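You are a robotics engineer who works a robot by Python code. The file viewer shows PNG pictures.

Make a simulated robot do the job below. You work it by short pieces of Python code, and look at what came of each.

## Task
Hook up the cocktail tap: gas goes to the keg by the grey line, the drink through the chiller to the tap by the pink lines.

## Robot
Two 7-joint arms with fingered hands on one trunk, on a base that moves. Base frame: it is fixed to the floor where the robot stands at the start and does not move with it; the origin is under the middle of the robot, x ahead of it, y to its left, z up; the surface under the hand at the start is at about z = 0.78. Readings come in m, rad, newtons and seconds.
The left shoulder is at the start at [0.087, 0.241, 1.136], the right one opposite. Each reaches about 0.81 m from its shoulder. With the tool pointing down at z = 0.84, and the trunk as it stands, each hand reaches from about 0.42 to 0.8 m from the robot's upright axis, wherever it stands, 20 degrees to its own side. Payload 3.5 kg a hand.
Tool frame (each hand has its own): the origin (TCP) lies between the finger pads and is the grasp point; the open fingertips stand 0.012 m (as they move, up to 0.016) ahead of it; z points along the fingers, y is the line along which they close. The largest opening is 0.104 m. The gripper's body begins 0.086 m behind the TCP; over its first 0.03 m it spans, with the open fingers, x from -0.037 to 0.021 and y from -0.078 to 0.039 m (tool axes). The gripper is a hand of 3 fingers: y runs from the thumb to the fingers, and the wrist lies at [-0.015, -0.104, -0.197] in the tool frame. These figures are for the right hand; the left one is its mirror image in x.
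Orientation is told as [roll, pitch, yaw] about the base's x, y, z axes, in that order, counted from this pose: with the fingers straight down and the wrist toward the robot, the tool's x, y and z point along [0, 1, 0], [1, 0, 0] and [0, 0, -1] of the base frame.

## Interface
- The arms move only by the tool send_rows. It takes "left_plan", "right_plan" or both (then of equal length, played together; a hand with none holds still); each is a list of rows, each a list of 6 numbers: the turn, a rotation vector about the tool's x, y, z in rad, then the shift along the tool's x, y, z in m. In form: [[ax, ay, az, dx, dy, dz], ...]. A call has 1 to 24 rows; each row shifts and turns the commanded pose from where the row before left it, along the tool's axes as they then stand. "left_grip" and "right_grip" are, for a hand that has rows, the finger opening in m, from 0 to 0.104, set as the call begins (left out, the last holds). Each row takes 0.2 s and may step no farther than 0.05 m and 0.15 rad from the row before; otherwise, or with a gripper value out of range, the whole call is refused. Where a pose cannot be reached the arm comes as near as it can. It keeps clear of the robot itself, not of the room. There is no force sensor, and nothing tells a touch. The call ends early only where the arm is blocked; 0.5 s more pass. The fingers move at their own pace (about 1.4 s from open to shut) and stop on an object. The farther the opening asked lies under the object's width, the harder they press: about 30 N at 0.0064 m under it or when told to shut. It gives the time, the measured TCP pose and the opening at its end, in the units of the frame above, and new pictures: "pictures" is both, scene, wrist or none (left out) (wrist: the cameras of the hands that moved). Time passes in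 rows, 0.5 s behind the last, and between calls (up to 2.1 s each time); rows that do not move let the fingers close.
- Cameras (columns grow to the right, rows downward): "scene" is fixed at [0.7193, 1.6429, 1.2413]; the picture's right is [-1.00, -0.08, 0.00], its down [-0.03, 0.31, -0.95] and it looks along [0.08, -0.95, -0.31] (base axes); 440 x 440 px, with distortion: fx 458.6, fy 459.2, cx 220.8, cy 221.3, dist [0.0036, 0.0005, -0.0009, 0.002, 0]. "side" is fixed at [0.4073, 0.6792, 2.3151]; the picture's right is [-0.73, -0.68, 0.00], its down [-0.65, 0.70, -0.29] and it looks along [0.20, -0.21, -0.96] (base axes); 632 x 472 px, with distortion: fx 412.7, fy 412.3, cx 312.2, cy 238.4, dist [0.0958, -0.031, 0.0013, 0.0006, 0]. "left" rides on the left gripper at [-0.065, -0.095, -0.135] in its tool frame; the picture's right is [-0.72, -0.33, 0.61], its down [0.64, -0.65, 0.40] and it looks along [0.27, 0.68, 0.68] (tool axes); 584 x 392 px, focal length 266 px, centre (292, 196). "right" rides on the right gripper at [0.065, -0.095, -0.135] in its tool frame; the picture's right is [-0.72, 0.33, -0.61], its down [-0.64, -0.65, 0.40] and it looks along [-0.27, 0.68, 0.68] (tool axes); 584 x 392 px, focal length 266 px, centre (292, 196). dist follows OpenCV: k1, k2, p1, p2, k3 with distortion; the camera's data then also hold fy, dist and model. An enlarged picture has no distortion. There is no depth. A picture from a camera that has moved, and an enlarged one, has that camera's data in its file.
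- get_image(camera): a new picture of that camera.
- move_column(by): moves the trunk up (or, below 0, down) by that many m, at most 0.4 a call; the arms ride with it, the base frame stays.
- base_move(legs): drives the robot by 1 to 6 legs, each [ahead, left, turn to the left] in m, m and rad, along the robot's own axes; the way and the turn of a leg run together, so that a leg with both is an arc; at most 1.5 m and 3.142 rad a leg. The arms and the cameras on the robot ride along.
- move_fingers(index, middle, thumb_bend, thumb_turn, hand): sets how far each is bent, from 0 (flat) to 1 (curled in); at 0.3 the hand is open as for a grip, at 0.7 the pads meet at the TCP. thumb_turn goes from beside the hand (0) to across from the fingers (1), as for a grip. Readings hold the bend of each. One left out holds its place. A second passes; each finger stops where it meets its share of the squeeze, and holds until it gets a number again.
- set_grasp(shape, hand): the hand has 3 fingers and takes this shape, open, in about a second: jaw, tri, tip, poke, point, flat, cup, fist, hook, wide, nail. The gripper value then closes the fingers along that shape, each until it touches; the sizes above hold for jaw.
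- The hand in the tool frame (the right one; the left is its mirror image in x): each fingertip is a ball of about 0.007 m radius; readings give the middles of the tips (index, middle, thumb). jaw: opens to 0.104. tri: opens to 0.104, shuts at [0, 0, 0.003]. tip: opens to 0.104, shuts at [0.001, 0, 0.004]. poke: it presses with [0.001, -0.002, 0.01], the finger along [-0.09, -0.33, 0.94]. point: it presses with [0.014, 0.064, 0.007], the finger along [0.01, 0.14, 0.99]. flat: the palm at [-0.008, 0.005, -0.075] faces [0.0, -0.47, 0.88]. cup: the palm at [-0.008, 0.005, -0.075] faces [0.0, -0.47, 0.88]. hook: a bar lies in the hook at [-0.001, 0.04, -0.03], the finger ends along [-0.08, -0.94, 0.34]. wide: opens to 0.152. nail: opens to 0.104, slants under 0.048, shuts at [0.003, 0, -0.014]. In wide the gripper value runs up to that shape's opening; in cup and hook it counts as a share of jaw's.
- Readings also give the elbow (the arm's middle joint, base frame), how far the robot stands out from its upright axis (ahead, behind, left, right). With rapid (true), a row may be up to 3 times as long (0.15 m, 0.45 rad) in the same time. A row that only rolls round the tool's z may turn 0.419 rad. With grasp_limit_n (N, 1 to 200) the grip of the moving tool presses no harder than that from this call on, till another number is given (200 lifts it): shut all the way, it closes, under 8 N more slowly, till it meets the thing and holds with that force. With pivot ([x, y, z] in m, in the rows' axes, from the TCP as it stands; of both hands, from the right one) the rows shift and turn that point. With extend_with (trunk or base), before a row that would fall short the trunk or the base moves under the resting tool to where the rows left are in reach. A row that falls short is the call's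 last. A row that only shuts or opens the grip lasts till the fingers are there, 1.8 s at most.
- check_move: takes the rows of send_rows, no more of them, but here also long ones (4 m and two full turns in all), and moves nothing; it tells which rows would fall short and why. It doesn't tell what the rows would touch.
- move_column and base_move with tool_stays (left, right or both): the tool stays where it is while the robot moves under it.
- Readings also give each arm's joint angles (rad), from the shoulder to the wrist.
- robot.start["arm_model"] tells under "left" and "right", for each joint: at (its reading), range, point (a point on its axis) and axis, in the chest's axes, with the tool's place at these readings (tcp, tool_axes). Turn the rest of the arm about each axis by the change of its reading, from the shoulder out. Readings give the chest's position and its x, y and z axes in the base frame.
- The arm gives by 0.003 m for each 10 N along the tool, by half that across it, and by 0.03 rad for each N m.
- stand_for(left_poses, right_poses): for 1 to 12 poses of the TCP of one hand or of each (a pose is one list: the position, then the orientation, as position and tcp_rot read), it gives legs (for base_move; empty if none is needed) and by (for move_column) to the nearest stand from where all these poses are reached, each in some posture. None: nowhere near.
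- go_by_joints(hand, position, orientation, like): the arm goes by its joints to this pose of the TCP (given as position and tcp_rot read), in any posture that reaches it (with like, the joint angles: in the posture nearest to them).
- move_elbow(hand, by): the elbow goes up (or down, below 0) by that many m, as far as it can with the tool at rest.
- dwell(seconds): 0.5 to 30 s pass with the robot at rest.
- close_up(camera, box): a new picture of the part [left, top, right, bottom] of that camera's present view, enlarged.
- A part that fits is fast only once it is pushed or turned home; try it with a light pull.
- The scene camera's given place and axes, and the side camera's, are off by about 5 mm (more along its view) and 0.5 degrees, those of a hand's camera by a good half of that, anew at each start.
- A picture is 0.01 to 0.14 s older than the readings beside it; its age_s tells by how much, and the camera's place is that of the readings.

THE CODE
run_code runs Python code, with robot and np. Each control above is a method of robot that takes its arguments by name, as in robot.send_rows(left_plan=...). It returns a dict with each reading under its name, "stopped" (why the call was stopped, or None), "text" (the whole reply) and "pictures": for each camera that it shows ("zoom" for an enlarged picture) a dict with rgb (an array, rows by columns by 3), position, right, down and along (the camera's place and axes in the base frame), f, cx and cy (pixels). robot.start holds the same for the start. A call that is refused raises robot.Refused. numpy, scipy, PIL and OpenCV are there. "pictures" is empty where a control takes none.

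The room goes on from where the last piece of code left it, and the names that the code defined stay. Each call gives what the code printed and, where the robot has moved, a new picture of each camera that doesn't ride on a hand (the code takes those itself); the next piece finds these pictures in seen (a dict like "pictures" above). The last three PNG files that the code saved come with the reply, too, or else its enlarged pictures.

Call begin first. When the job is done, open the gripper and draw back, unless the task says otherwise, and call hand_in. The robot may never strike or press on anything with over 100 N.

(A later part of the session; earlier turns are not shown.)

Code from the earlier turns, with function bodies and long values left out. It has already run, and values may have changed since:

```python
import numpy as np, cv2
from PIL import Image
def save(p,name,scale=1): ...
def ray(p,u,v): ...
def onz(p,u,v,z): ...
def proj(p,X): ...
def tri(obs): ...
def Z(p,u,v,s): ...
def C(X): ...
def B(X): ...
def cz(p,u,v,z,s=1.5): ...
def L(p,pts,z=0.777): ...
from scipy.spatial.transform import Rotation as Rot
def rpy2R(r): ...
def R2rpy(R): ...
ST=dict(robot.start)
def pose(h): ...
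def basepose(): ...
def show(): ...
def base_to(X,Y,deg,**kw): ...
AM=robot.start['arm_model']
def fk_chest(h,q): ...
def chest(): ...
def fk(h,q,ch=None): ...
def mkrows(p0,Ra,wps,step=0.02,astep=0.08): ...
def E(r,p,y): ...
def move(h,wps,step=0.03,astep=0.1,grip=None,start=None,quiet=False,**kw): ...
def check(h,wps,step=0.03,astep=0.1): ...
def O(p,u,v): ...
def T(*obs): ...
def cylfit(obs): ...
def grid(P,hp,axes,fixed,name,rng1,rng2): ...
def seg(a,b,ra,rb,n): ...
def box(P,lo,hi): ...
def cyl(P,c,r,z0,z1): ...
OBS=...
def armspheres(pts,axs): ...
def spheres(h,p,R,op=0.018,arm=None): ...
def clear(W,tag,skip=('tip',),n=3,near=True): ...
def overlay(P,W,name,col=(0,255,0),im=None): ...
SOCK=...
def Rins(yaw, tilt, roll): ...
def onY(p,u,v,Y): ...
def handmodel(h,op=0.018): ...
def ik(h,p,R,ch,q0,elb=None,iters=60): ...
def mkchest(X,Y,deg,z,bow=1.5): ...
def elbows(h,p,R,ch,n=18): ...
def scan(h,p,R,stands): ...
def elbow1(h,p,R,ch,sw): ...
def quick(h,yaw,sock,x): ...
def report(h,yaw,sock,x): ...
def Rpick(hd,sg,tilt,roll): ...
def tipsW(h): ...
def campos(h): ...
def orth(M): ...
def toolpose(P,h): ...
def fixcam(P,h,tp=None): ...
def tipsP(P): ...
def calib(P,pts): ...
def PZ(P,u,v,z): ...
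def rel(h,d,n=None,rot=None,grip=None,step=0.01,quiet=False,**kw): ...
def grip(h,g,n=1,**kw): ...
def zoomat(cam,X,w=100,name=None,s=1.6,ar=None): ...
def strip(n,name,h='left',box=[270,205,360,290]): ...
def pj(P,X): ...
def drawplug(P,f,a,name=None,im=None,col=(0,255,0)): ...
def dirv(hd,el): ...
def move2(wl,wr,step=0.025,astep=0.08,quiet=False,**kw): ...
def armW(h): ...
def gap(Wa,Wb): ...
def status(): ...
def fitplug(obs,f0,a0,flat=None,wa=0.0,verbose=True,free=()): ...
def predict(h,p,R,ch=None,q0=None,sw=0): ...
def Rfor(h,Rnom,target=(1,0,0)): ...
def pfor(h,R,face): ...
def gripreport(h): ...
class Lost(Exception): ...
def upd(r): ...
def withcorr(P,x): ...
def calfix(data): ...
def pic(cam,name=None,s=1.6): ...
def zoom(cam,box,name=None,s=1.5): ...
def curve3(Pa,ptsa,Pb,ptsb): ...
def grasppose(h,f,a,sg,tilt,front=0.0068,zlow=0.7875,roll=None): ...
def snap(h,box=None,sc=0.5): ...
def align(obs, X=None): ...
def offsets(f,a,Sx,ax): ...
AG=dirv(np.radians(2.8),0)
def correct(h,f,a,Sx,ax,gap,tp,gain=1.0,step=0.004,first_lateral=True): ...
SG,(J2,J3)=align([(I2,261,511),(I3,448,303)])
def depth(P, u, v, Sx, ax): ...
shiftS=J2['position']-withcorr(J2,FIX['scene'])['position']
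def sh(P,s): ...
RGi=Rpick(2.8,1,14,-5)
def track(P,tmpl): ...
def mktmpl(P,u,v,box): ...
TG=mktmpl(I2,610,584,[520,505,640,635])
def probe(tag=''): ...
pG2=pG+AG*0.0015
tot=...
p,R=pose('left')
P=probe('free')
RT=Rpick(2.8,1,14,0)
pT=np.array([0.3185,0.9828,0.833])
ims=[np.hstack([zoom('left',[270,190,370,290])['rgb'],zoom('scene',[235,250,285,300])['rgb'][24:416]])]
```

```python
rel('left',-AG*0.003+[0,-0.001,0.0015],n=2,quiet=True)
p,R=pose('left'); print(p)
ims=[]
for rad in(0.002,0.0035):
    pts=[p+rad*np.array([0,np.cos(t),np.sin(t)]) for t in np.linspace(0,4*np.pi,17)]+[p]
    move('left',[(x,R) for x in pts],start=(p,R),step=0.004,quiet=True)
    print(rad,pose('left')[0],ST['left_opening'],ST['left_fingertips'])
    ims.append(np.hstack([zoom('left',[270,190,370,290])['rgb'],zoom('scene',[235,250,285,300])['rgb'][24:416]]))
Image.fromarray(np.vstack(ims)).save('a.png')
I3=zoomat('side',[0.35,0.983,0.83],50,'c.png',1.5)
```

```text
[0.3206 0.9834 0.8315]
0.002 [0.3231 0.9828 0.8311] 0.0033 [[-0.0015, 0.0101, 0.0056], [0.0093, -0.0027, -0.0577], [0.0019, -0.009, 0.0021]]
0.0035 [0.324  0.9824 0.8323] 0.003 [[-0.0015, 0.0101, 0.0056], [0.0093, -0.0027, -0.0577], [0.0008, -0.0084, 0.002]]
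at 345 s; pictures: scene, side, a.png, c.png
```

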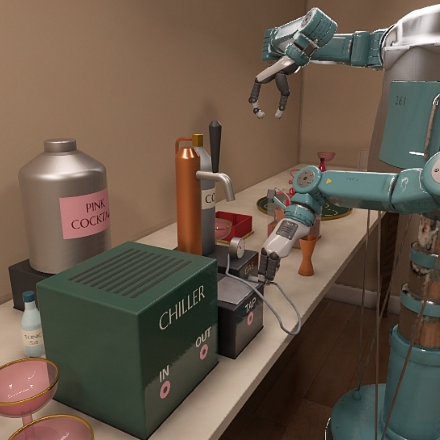

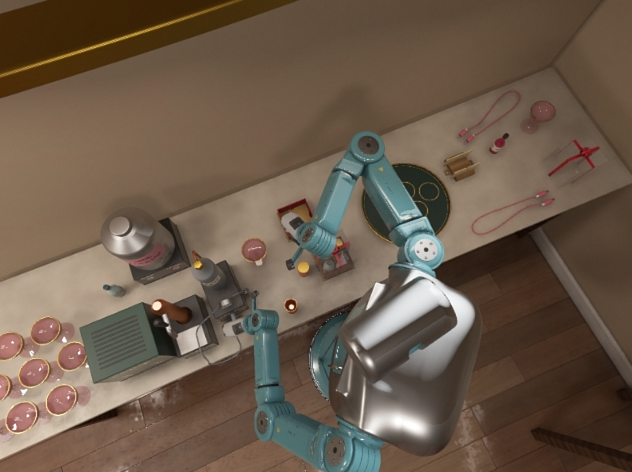

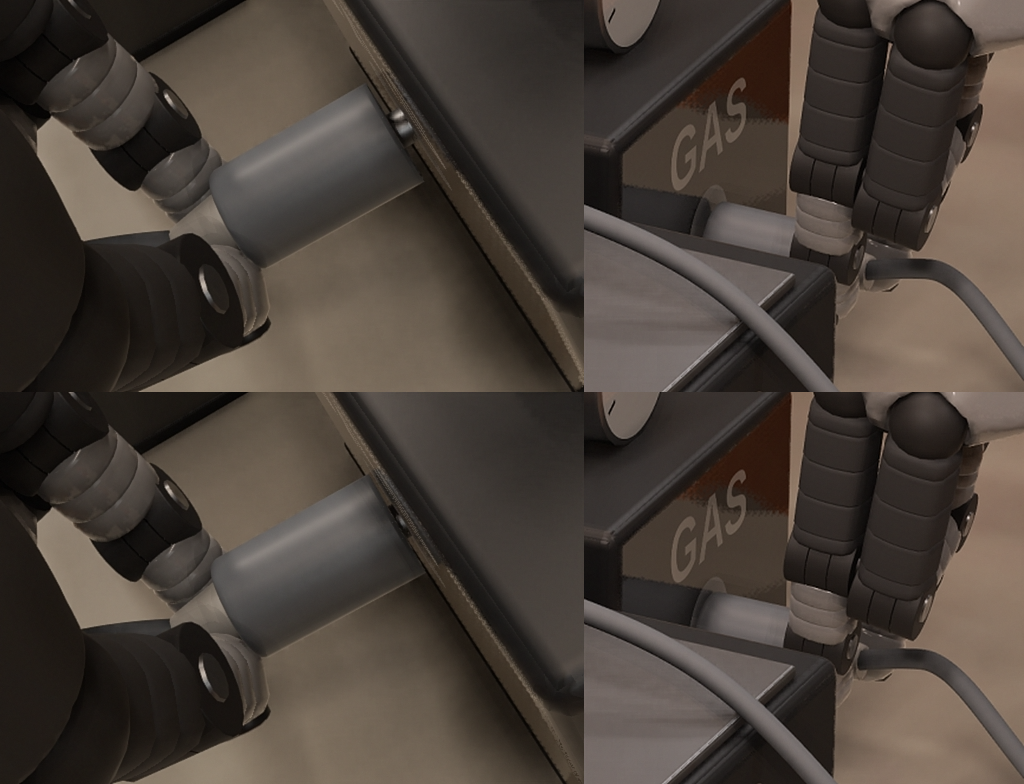

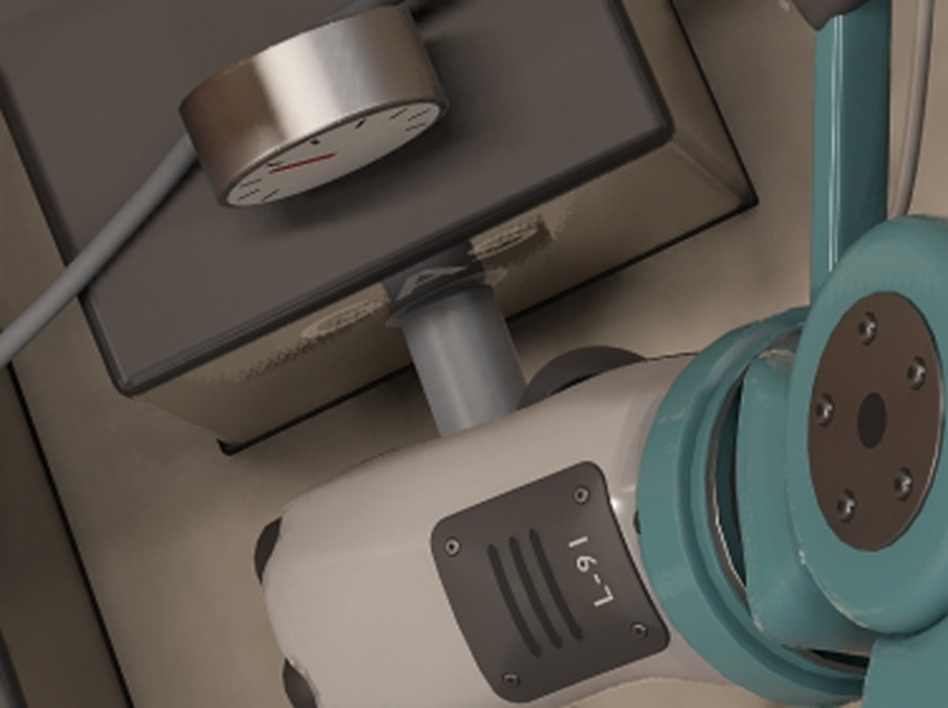

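```python
def wiggle(h,ax,adv,rad,turns=2,step=0.004):
    p,R=pose(h); e1=np.cross([0,0,1],ax); e2=np.cross(ax,e1); n=8*turns
    pts=[p+ax*adv*min(1,(i+1)/4)+rad*(np.cos(t)*e1+np.sin(t)*e2) for i,t in enumerate(np.linspace(0,2*np.pi*turns,n+1))]+[p+ax*adv]
    move(h,[(x,R) for x in pts],start=(p,R),step=step,quiet=True)
    print('wiggle',adv,rad,'moved',((pose(h)[0]-p)*1000).round(1),ST[h+'_opening'],ST[h+'_fingertips'])
ims=[]
for adv,rad in((0.0025,0.003),(0.001,0.002)):
    wiggle('left',AG,adv,rad)
    ims.append(np.hstack([zoom('left',[270,190,370,290])['rgb'],zoom('scene',[235,250,285,300])['rgb'][24:416]]))
Image.fromarray(np.vstack(ims)).save('a.png')
I3=zoomat('side',[0.35,0.983,0.83],50,'c.png',1.5)
```

```text
wiggle 0.0025 0.003 moved [ 1.2  1.2 -0.2] 0.0033 [[-0.0018, 0.0081, 0.0049], [0.0093, -0.0027, -0.0577], [0.0011, -0.0087, 0.0023]]
wiggle 0.001 0.002 moved [ 0.3 -0.2 -0.1] 0.0032 [[-0.0014, 0.0101, 0.0042], [0.0093, -0.0027, -0.0577], [0.002, -0.0094, 0.0031]]
at 353 s; pictures: scene, side, a.png, c.png
```

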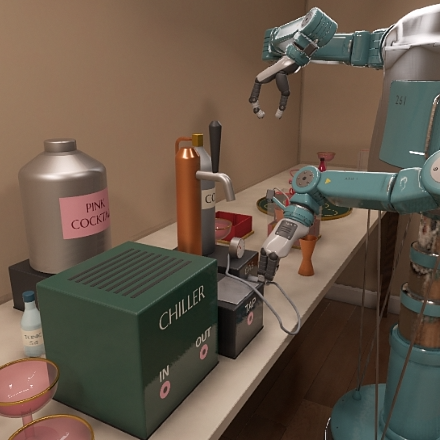

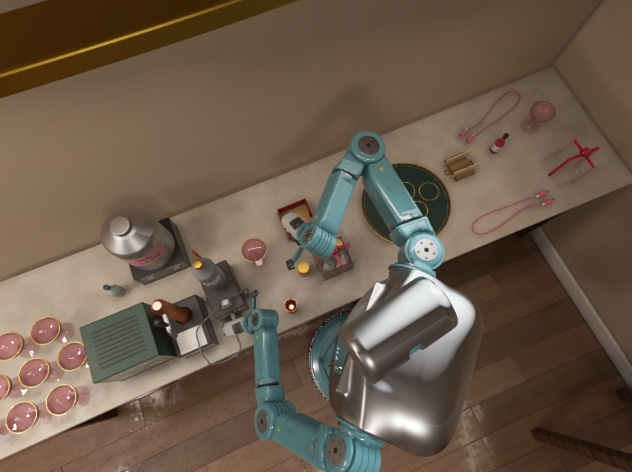

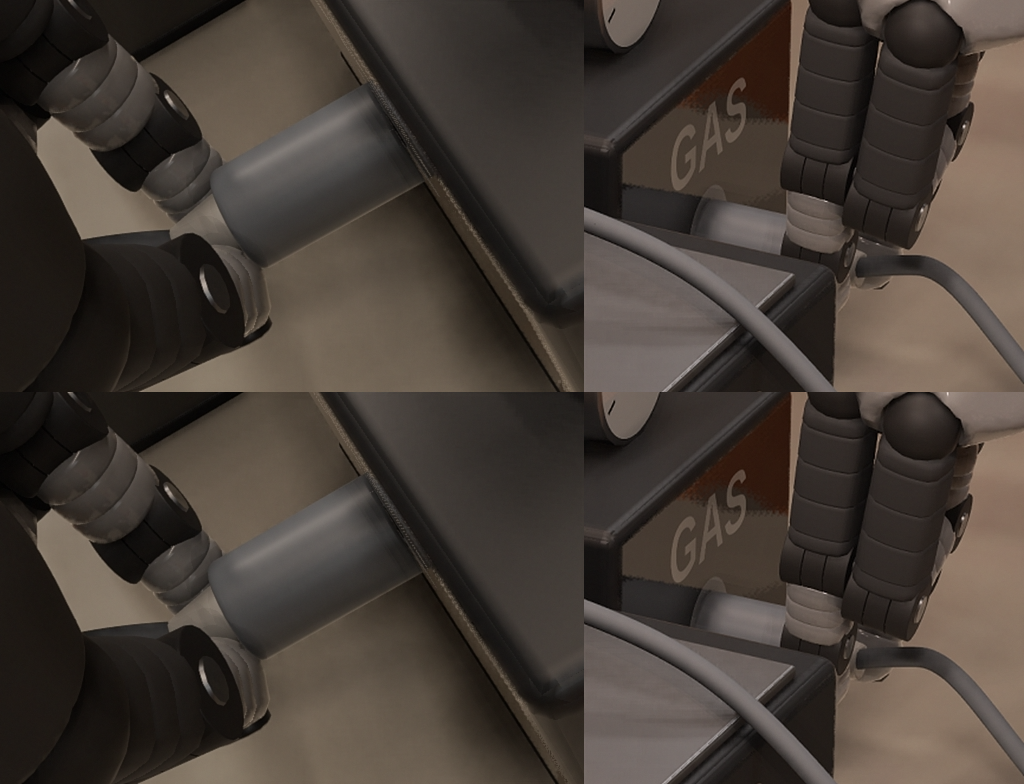

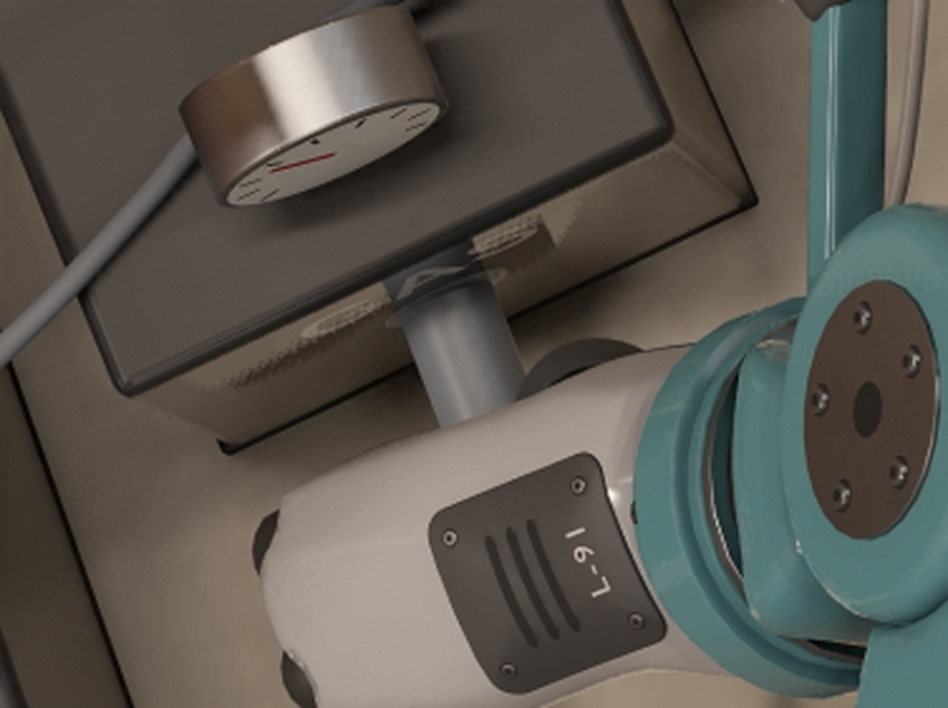

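```python
rel('left',-AG*0.0035,n=2,quiet=True)
grip('left',0.026)
p,R=pose('left')
move('left',[(p+[-0.004,0,0.03],R),([0.31,0.985,0.875],RGi)],step=0.008)
upd(robot.dwell(seconds=0.5))
I1=zoomat('left',[0.35,0.983,0.83],100,'a.png',2)
P=probe('free'); save(P,'b.png',2)
```

```text
left open 0.0262 tips [[0.0006, 0.0214, 0.0044], [0.0094, -0.0044, -0.0479], [-0.0004, -0.0215, 0.0033]] bend [0.59, 0.93, 0.61, 1.0]
left at [0.3083 0.9847 0.8754] err mm [ 1.7  0.3 -0.4] rot err 0.53 open 0.0256 q [ 0.72  0.27 -1.26  1.6  -0.05 -1.69  2.04]
free px 555.4 574.1 0.83 gap,off [-0.9   0.52] tcp [0.3083 0.985  0.8753] 0.0256
at 357 s; pictures: scene, side, a.png, b.png
```

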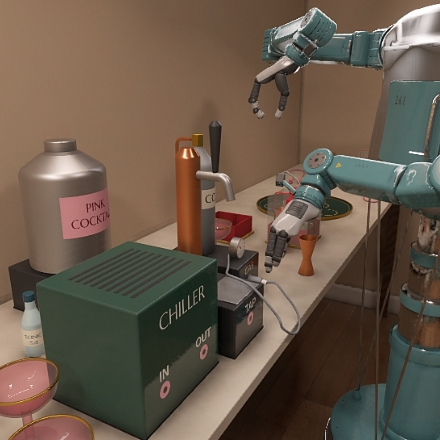

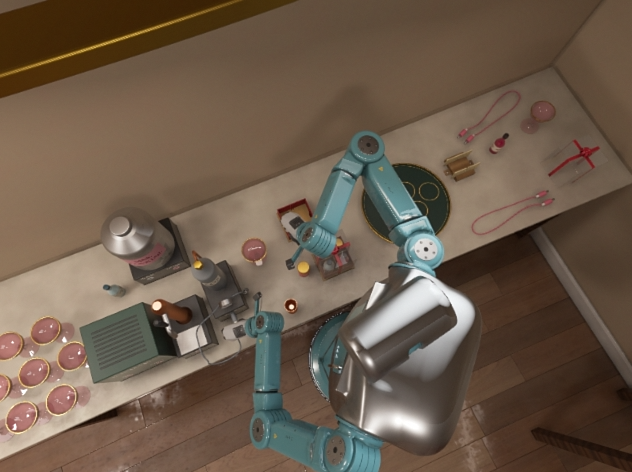

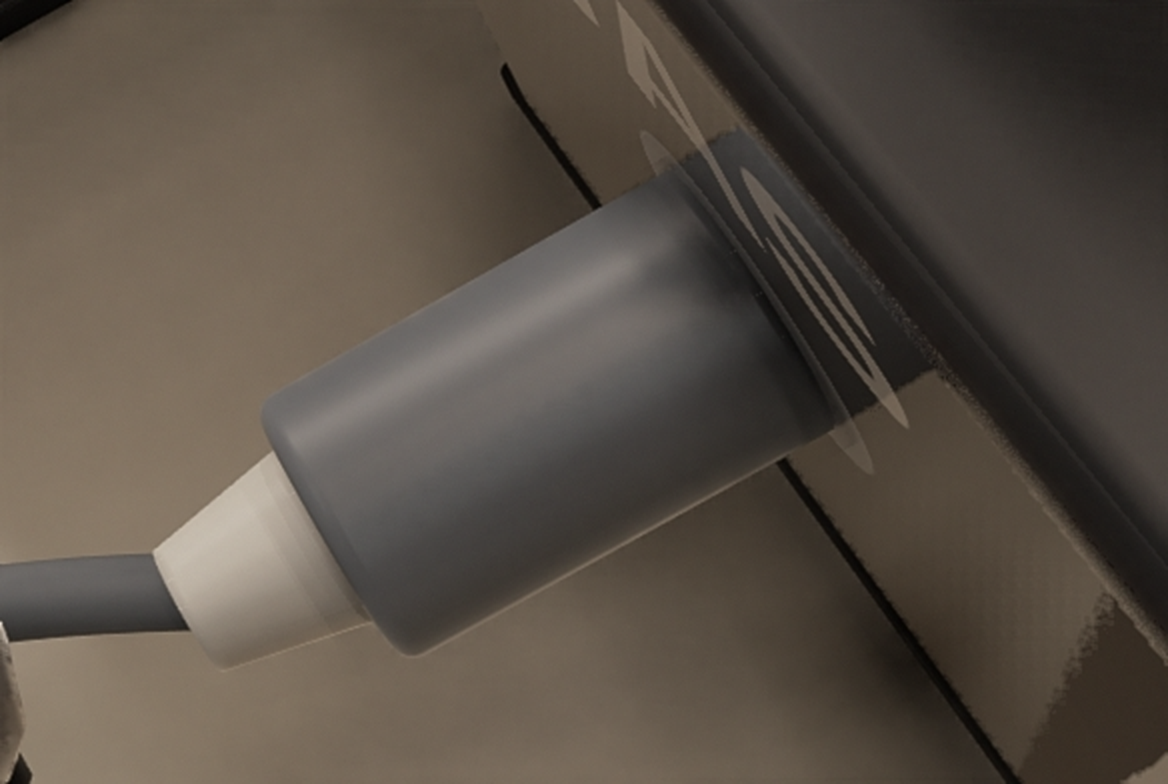

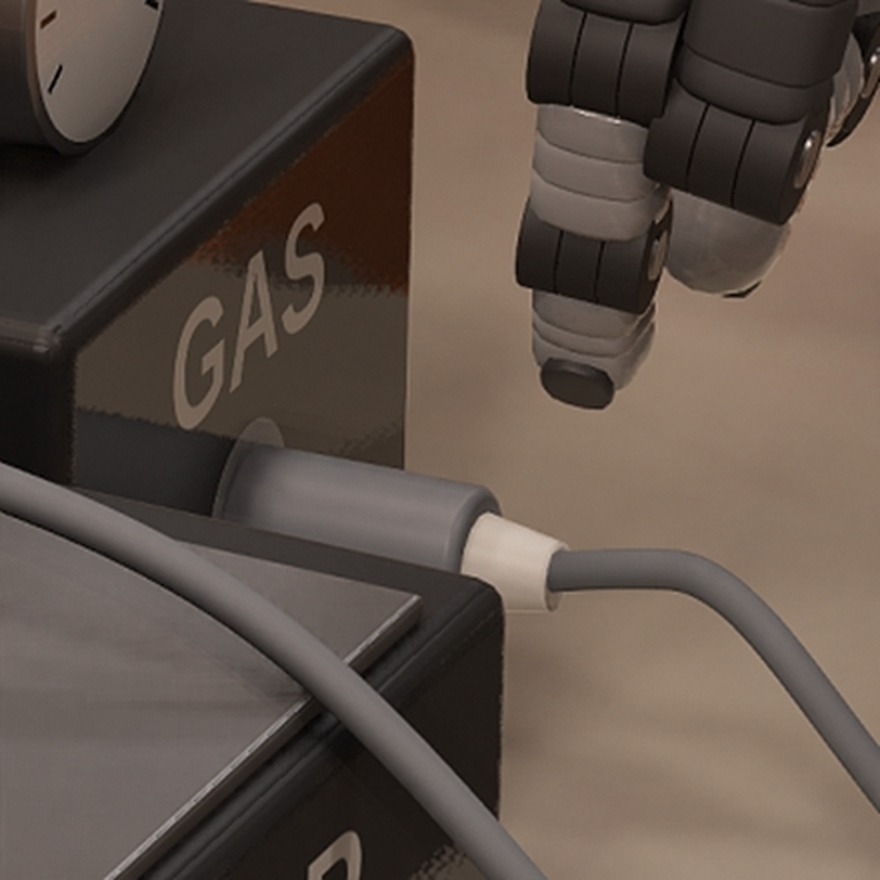

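```python
status()
Ps=pic('side','s.png',2)
Pc=pic('scene','c.png',2)
Pr=pic('right','r.png',2)
```

```text
L [(0.0407, 'gasbase', 'finger'), (0.0478, 'tapbase', 'finger')] R [(0.236, 'gift', 'finger'), (0.2388, 'wall', 'elbow')] arms gap 0.208
at 357 s; pictures: s.png, c.png, r.png
```

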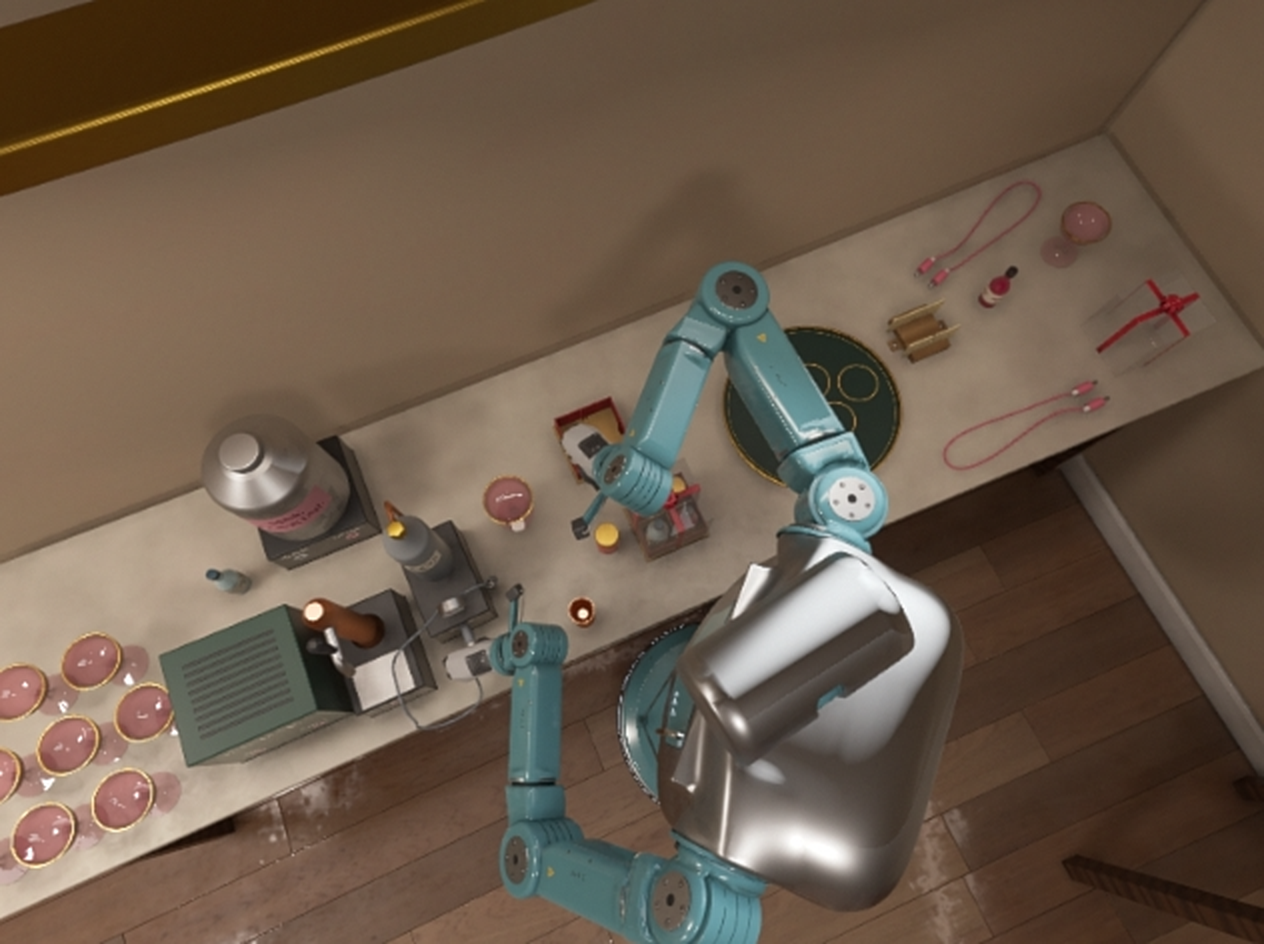

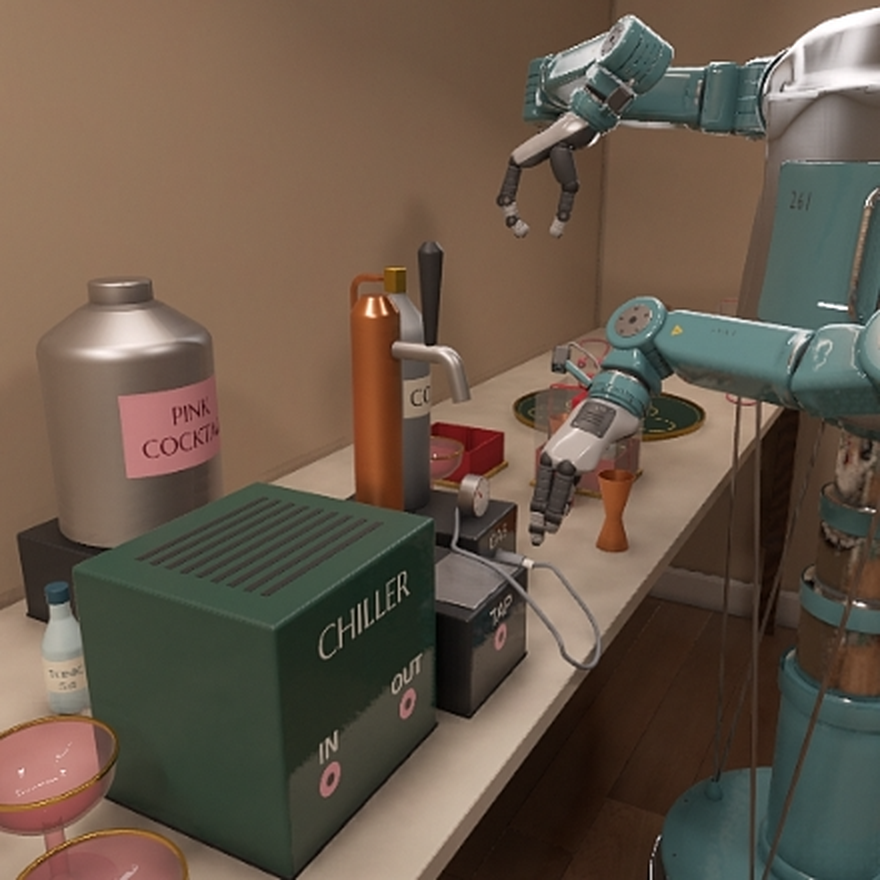

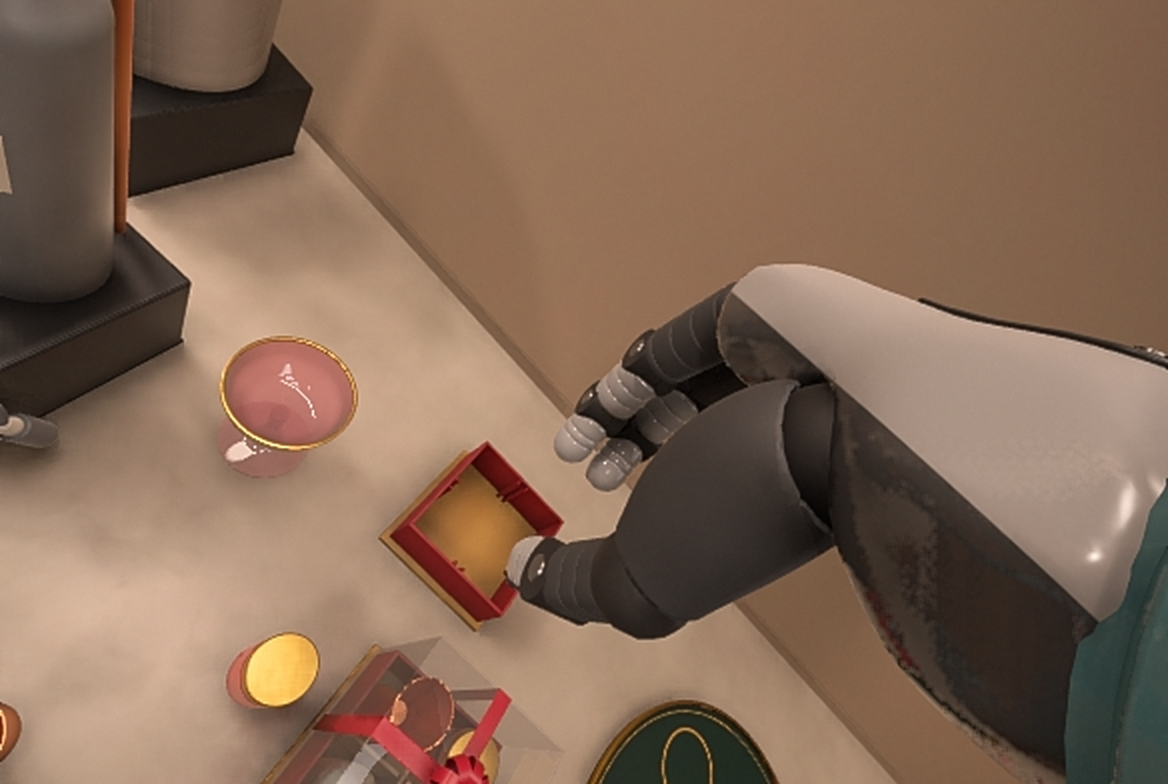

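```python
import inspect
Z1=zoom('side',[180,260,280,370],'z1.png',1)
Z2=zoom('scene',[200,215,320,345],'z2.png',1)
Pl=pic('left','l.png',2)
print(OBS)
print(SOCK)
```

```text
{'counter': <function <lambda> at 0x7f9a82a77ce0>, 'wall': <function <lambda> at 0x7f9a82a77c40>, 'wallR': <function <lambda> at 0x7f9a82a776a0>, 'chiller': <function <lambda> at 0x7f9a82a77740>, 'tapbase': <function <lambda> at 0x7f9a82a777e0>, 'gasbase': <function <lambda> at 0x7f9a821d8720>, 'kegbase': <function <lambda> at 0x7f9a82a77560>, 'keg': <function <lambda> at 0x7f9a82a77880>, 'kegtop': <function <lambda> at 0x7f9a82a772e0>, 'tower': <function <lambda> at 0x7f9a82a77380>, 'handle': <function <lambda> at 0x7f9a82a77420>, 'handle2': <function <lambda> at 0x7f9a82a77240>, 'co2': <function <lambda> at 0x7f9a82a774c0>, 'valve': <function <lambda> at 0x7f9a82a88540>, 'pipe': <function <lambda> at 0x7f9a82a885e0>, 'gauge': <function <lambda> at 0x7f9a82a88680>, 'tonic': <function <lambda> at 0x7f9a82a884a0>, 'jigger': <function <lambda> at 0x7f9a82a88360>, 'jar': <function <lambda> at 0x7f9a82a88720>, 'glass': <function <lambda> at 0x7f9a82a880e0>, 'glasses': <function <lambda> at 0x7f9a82a88180>, 'gift': <function <lambda> at 0x7f9a82a88220>, 'redbox': <function <lambda> at 0x7f9a82a88040>, 'rose': <function <lambda> at 0x7f9a82a882c0>, 'glassR': <function <lambda> at 0x7f9a82a88ae0>, 'giftR': <function <lambda> at 0x7f9a82a88b80>, 'jig': <function <lambda> at 0x7f9a82a88cc0>, 'tray': <function <lambda> at 0x7f9a82a88d60>}
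{'KG': [0.599, 1.2142, 0.83], 'DR': [0.6, 1.1172, 0.83], 'IN': [0.305, 1.366, 0.83], 'OUT': [0.306, 1.262, 0.83], 'TAP': [0.287, 1.131, 0.83], 'GAS': [0.36, 0.983, 0.83]}
at 357 s; pictures: z1.png, z2.png, l.png
```

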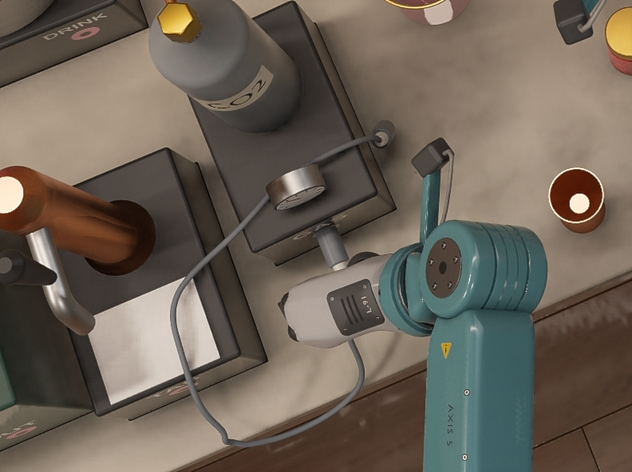

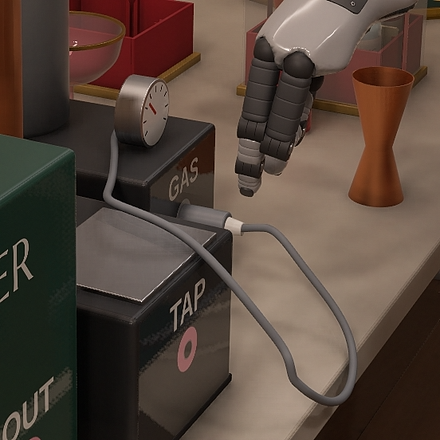

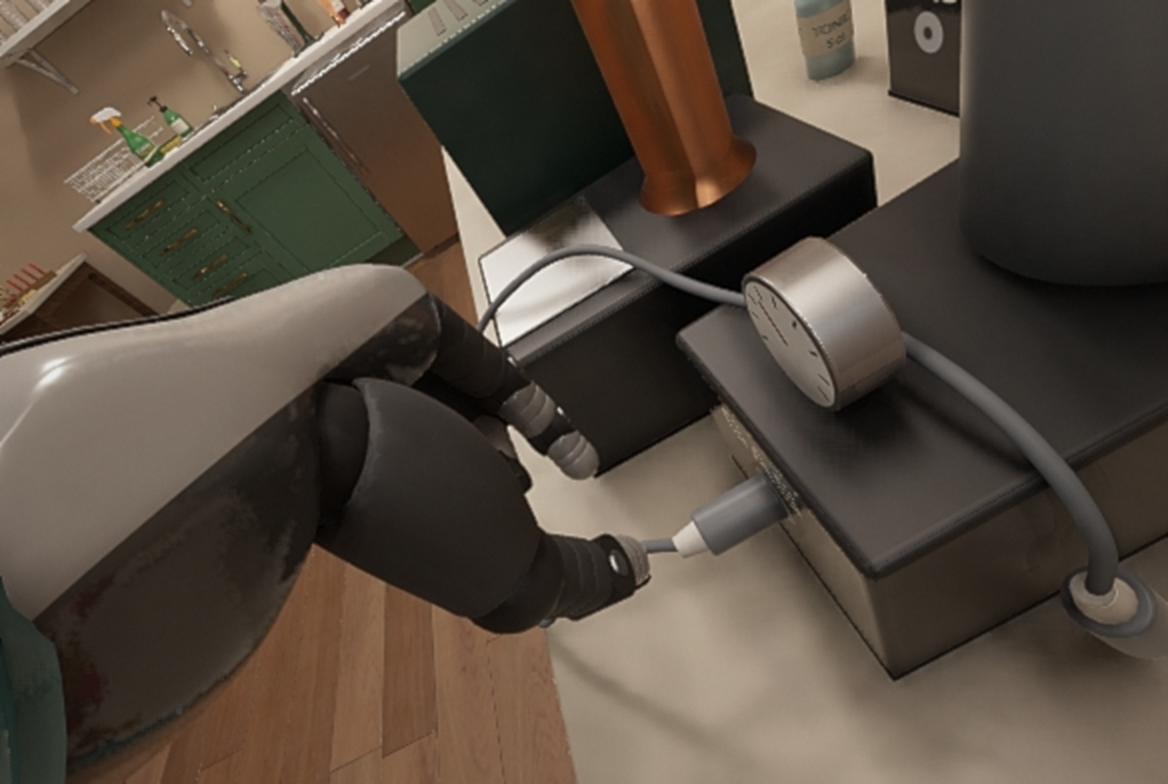

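```python
print('collar top',T((Pl,1100,590),(Z1,384,138)))
print(PZ(Pl,1100,590,0.835),PZ(Z1,384,138,0.835))
np.set_printoptions(precision=4,suppress=True)
print(Rpick(-90,1,-25,0)); print(Rpick(-90,1,14,-5)); print(E(0,0,0))
p,R=pose('left'); print(p,R)
wl=[(p+[0,0,0.10],R),(np.array([0.22,1.05,1.05]),E(0,0,70)),(np.array([0.17,1.17,1.10]),E(0,0,55))]
print(check('left',wl))
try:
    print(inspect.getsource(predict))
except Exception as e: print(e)
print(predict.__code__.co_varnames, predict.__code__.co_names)
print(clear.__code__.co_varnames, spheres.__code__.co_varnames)
```

```text
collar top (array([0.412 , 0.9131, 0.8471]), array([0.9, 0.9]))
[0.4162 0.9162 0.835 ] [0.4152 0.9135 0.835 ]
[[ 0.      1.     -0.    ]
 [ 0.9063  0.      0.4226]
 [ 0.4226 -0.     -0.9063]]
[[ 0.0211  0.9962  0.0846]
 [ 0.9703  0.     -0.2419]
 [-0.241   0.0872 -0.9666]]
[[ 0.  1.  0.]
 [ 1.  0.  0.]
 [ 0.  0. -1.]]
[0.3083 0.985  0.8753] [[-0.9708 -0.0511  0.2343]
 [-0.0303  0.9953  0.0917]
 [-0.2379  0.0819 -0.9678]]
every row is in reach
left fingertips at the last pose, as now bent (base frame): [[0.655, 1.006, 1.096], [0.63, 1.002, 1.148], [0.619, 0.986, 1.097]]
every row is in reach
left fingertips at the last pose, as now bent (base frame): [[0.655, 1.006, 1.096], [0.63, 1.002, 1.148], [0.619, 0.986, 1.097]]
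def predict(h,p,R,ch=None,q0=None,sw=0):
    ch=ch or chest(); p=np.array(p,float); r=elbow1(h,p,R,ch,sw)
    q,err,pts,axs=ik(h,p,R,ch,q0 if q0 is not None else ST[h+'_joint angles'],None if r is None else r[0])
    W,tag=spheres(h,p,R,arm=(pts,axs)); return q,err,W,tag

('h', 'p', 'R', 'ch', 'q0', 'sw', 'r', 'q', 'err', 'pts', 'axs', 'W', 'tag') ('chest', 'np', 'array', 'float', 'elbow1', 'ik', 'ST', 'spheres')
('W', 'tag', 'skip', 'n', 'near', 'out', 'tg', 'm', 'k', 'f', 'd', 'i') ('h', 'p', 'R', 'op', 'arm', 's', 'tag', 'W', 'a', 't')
at 357 s; pictures: scene, side
```

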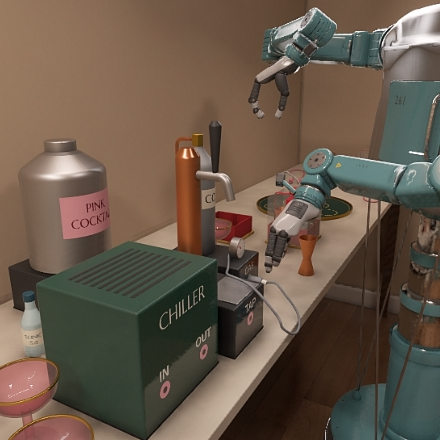

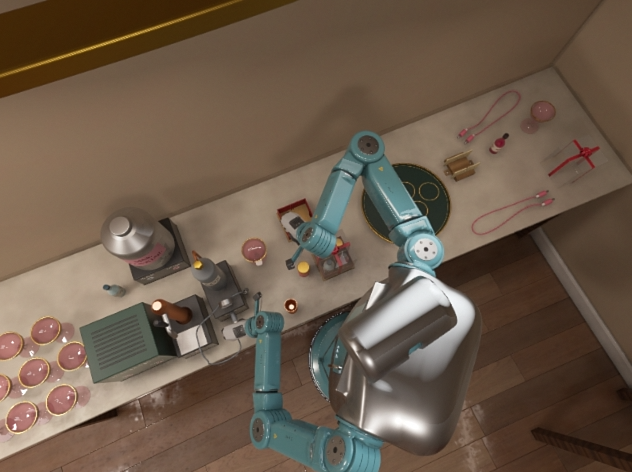

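```python
from scipy.spatial.transform import Slerp
def pathclear(h,wps,ch=None,sw=0,start=None,n=6,q0=None,skip=('tip',),op=0.018,verbose=True):
    p0,R0=start or pose(h); q=q0 if q0 is not None else ST[h+'_joint angles']; ch=ch or chest(); out=[]
    for p1,R1 in wps:
        sl=Slerp([0,1],Rot.from_matrix([R0,R1])); worst=(9,); em=0
        for t in np.linspace(0,1,n+1)[1:]:
            p=p0+(np.array(p1)-p0)*t; R=sl(t).as_matrix()
            q,err,W,tag=predict(h,p,R,ch,q,sw); c=clear(W,tag,skip=skip,n=1)[0]; em=max(em,np.max(np.abs(err)))
            if c<worst: worst=c
        if verbose: print(np.array(p1).round(3),worst,'ikerr',round(float(em),4),'q',np.array(q).round(2))
        out.append((worst,em)); p0,R0=np.array(p1),R1
    return out
pathclear('left',wl)
move('left',wl)
Rg=Rpick(-90,1,-22,0)
wr=[(np.array([0.42,0.80,1.02]),Rpick(-90,1,-10,0)),(np.array([0.413,0.885,0.89]),Rg),(np.array([0.413,0.911,0.826]),Rg)]
pathclear('right',wr,sw=20)
check('right',wr)
print(AM['right']['range'])
```

```text
[0.308 0.985 0.975] (0.0448, 'gasbase', 'finger') ikerr 0.0 q [ 1.37  0.34 -1.79  1.83  0.6  -1.76  2.48]
[0.22 1.05 1.05] (0.0668, 'handle', 'finger') ikerr 0.0 q [ 1.5   0.79 -1.62  2.12  0.78 -1.64  1.79]
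[0.17 1.17 1.1 ] (0.0694, 'handle', 'finger') ikerr 0.0 q [ 1.6   1.13 -1.56  1.95  0.98 -1.23  1.1 ]
left at [0.1696 1.1685 1.0994] err mm [0.4 1.5 0.6] rot err 0.33 open 0.0255 q [ 1.02  1.03 -0.83  1.96  0.84 -1.48  0.91]
[0.42 0.8  1.02] (0.141, 'co2', 'finger') ikerr 0.0 q [ 1.77  0.39 -2.05  2.12  0.96 -1.61  2.66]
[0.413 0.885 0.89 ] (0.0364, 'gasbase', 'finger') ikerr 0.0 q [ 1.44  0.16 -2.18  1.65  0.59 -1.35  2.84]
[0.413 0.911 0.826] (0.0066, 'gasbase', 'finger') ikerr 0.0 q [ 1.29  0.04 -2.22  1.32  0.56 -1.21  2.81]
every row is in reach
right fingertips at the last pose, as now bent (base frame): [[0.772, 0.658, 0.824], [0.766, 0.643, 0.819], [0.729, 0.671, 0.823]]
[[-1.15192, 2.96706], [-0.40143, 2.56563], [-2.56563, 2.56563], [0.03491, 2.51327], [-2.86234, 2.86234], [-2.00713, 2.00713], [-3.00197, 3.00197]]
at 360 s; pictures: scene, side
```

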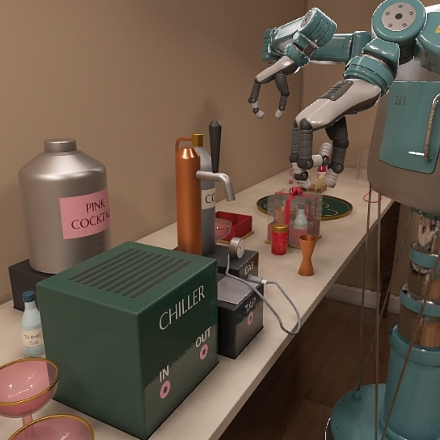

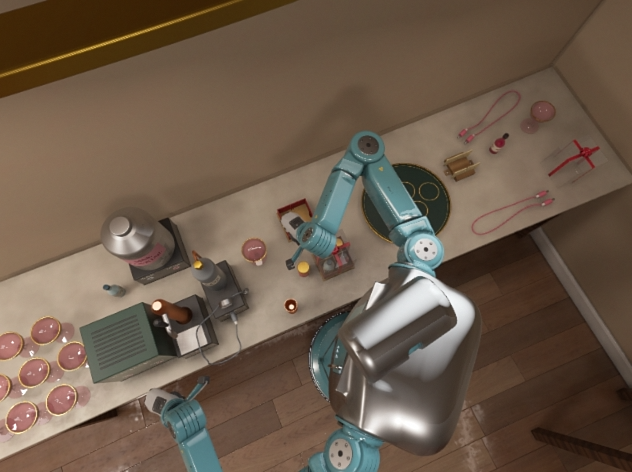

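```python
upd(robot.set_grasp(shape='tip',hand='right'))
wr=[(np.array([0.42,0.80,1.02]),Rpick(-90,1,-10,0)),(np.array([0.413,0.865,0.87]),Rg)]
move('right',wr,grip=0.04,grasp_limit_n=5)
status(); print(ST['right_fingertips'])
Pr=pic('right','r.png',2)
Z1=zoomat('side',[0.41,0.9,0.82],70,'z1.png',1.3)
```

```text
right at [0.4106 0.8643 0.868 ] err mm [2.4 0.7 2. ] rot err 0.42 open 0.0404 q [ 1.21  0.29 -1.97  1.67  0.38 -1.46  2.68]
L [(0.1183, 'handle', 'finger'), (0.1444, 'handle2', 'finger')] R [(0.0531, 'gasbase', 'finger'), (0.0574, 'glass', 'finger')] arms gap 0.274
[[0.0003, 0.0273, 0.0049], [-0.0081, -0.0033, -0.0474], [-0.0003, -0.0277, 0.0027]]
at 364 s; pictures: scene, side, r.png, z1.png
```

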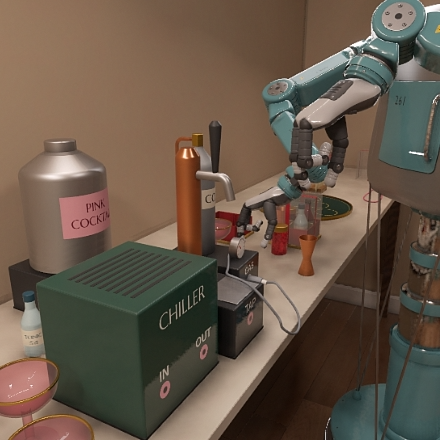

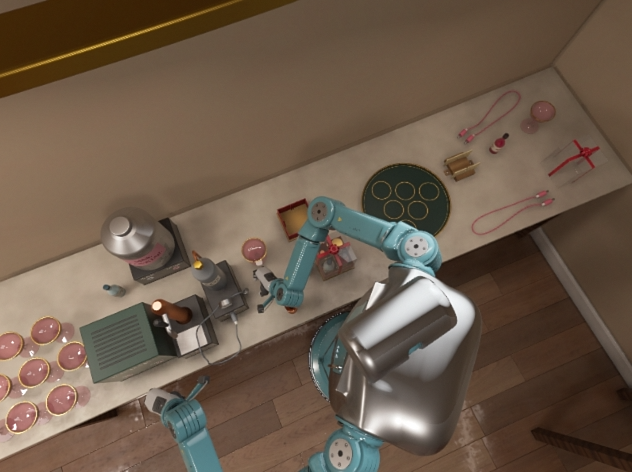

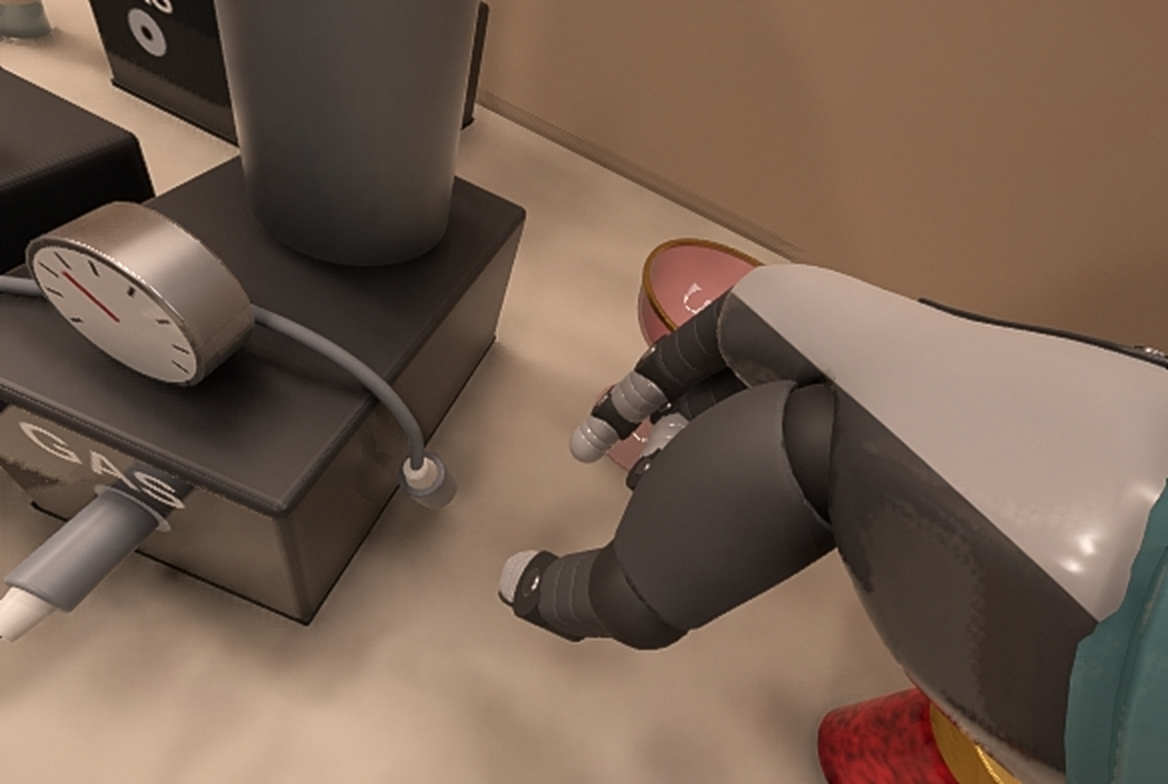

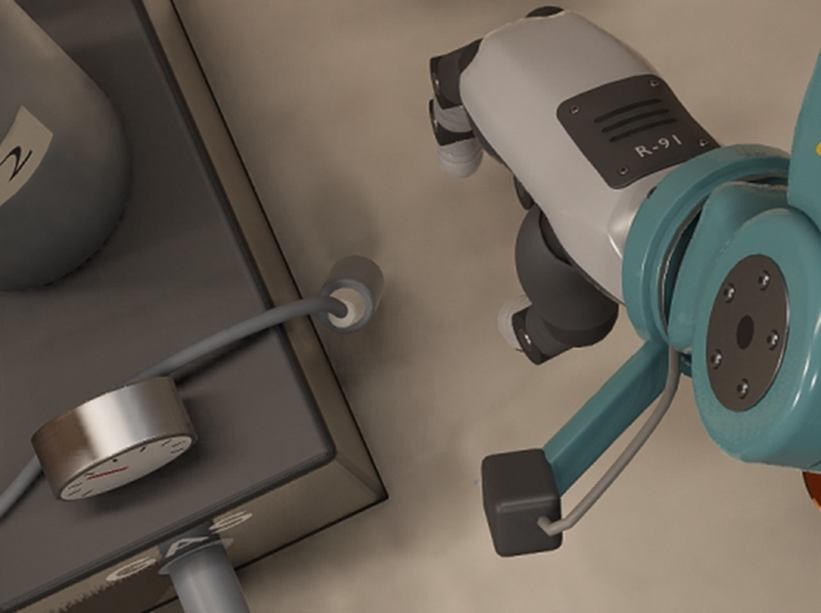

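```python
top=T((Pr,420,466),(Z1,341,308),(Pl,1100,590)); print('collar top',top)
rc=T((Pr,423,477),(Z1,348,305)); print('rear centre',rc)
fc=T((Pr,437,487),(Z1,357,281)); print('face',fc)
print(T((Pr,420,466),(Pl,1100,590)))
Zr=zoomat('right',top[0],70,'zr.png',1.5)
```

```text
collar top (array([0.4161, 0.9175, 0.834 ]), array([1.2, 0.1, 1.2]))
rear centre (array([0.4181, 0.9169, 0.8236]), array([0.8, 0.8]))
face (array([0.4293, 0.914 , 0.7999]), array([1.1, 1.1]))
(array([0.417 , 0.918 , 0.8322]), array([1.2, 1.2]))
at 364 s; pictures: zr.png
```

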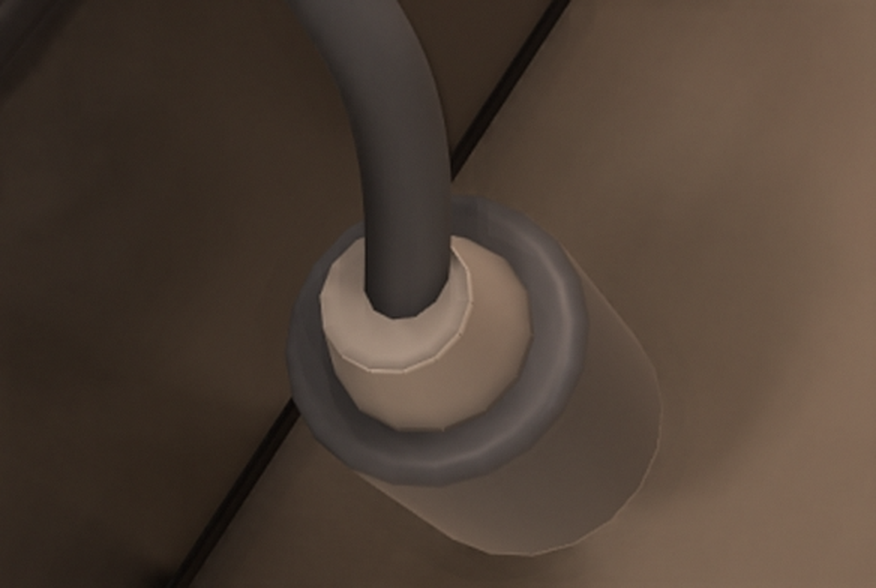

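```python
tg=np.array([0.4205,0.9155,0.818]); pg=tg-Rg@np.array([0,0,0.004])
move('right',[(pg+[0,-0.025,0.008],Rg),(pg,Rg)],step=0.012)
print(tipsW('right'))
Pr=zoom('right',[200,170,400,320],'r.png',1.5)
```

```text
right at [0.4208 0.9144 0.8223] err mm [-0.3 -0.4 -0.6] rot err 0.25 open 0.0404 q [ 1.05  0.15 -1.83  1.29  0.3  -1.3   2.53]
[[0.4481 0.9165 0.8178 0.007 ]
 [0.4176 0.8892 0.8633 0.007 ]
 [0.3931 0.9151 0.8198 0.007 ]]
at 366 s; pictures: scene, side, r.png
```

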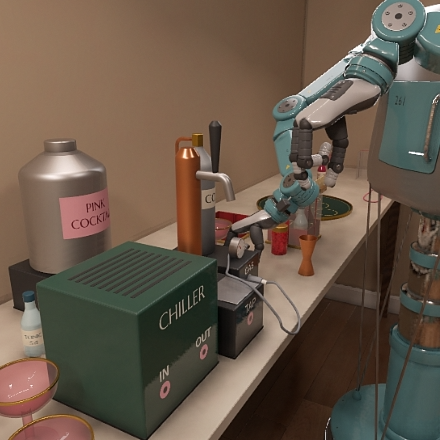

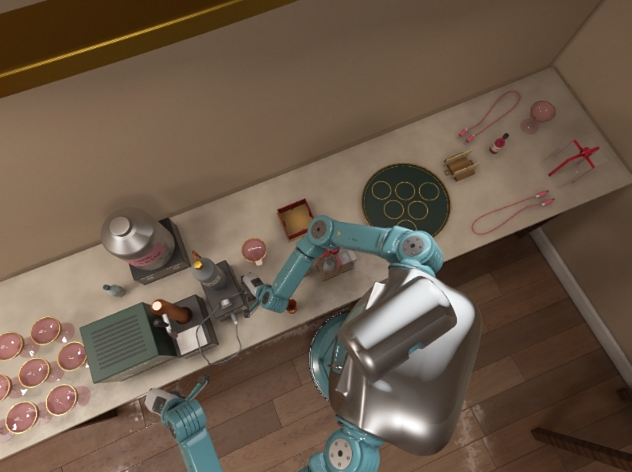

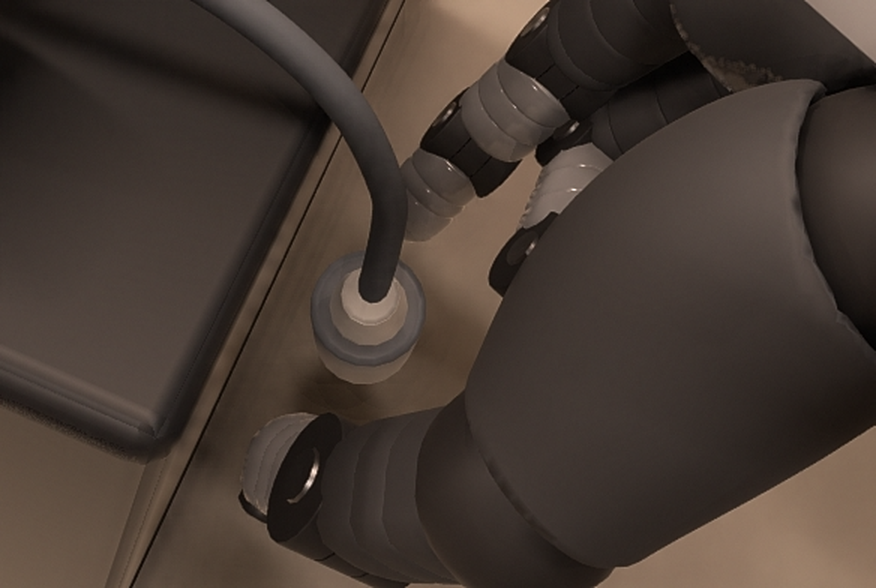

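```python
grip('right',0.0,1,grasp_limit_n=7)
upd(robot.dwell(seconds=0.5)); print(ST['right_opening'])
rel('right',[0,-0.012,0.012],n=3)
Pr=zoom('right',[200,170,400,320],'r.png',1.5)
Z1=zoomat('side',[0.38,0.95,0.82],130,'z1.png',1.3)
```

```text
right open 0.0171 tips [[0.0004, 0.0145, 0.0046], [-0.0096, -0.0032, -0.0476], [0.0004, -0.0162, 0.0031]] bend [0.64, 0.94, 0.63, 1.0]
0.0148
right at [0.422  0.9015 0.8356] err mm [-1.2  0.7 -1. ] rot err 0.1 open 0.0148 q [ 1.06  0.2  -1.82  1.39  0.29 -1.35  2.54]
at 369 s; pictures: scene, side, r.png, z1.png
```

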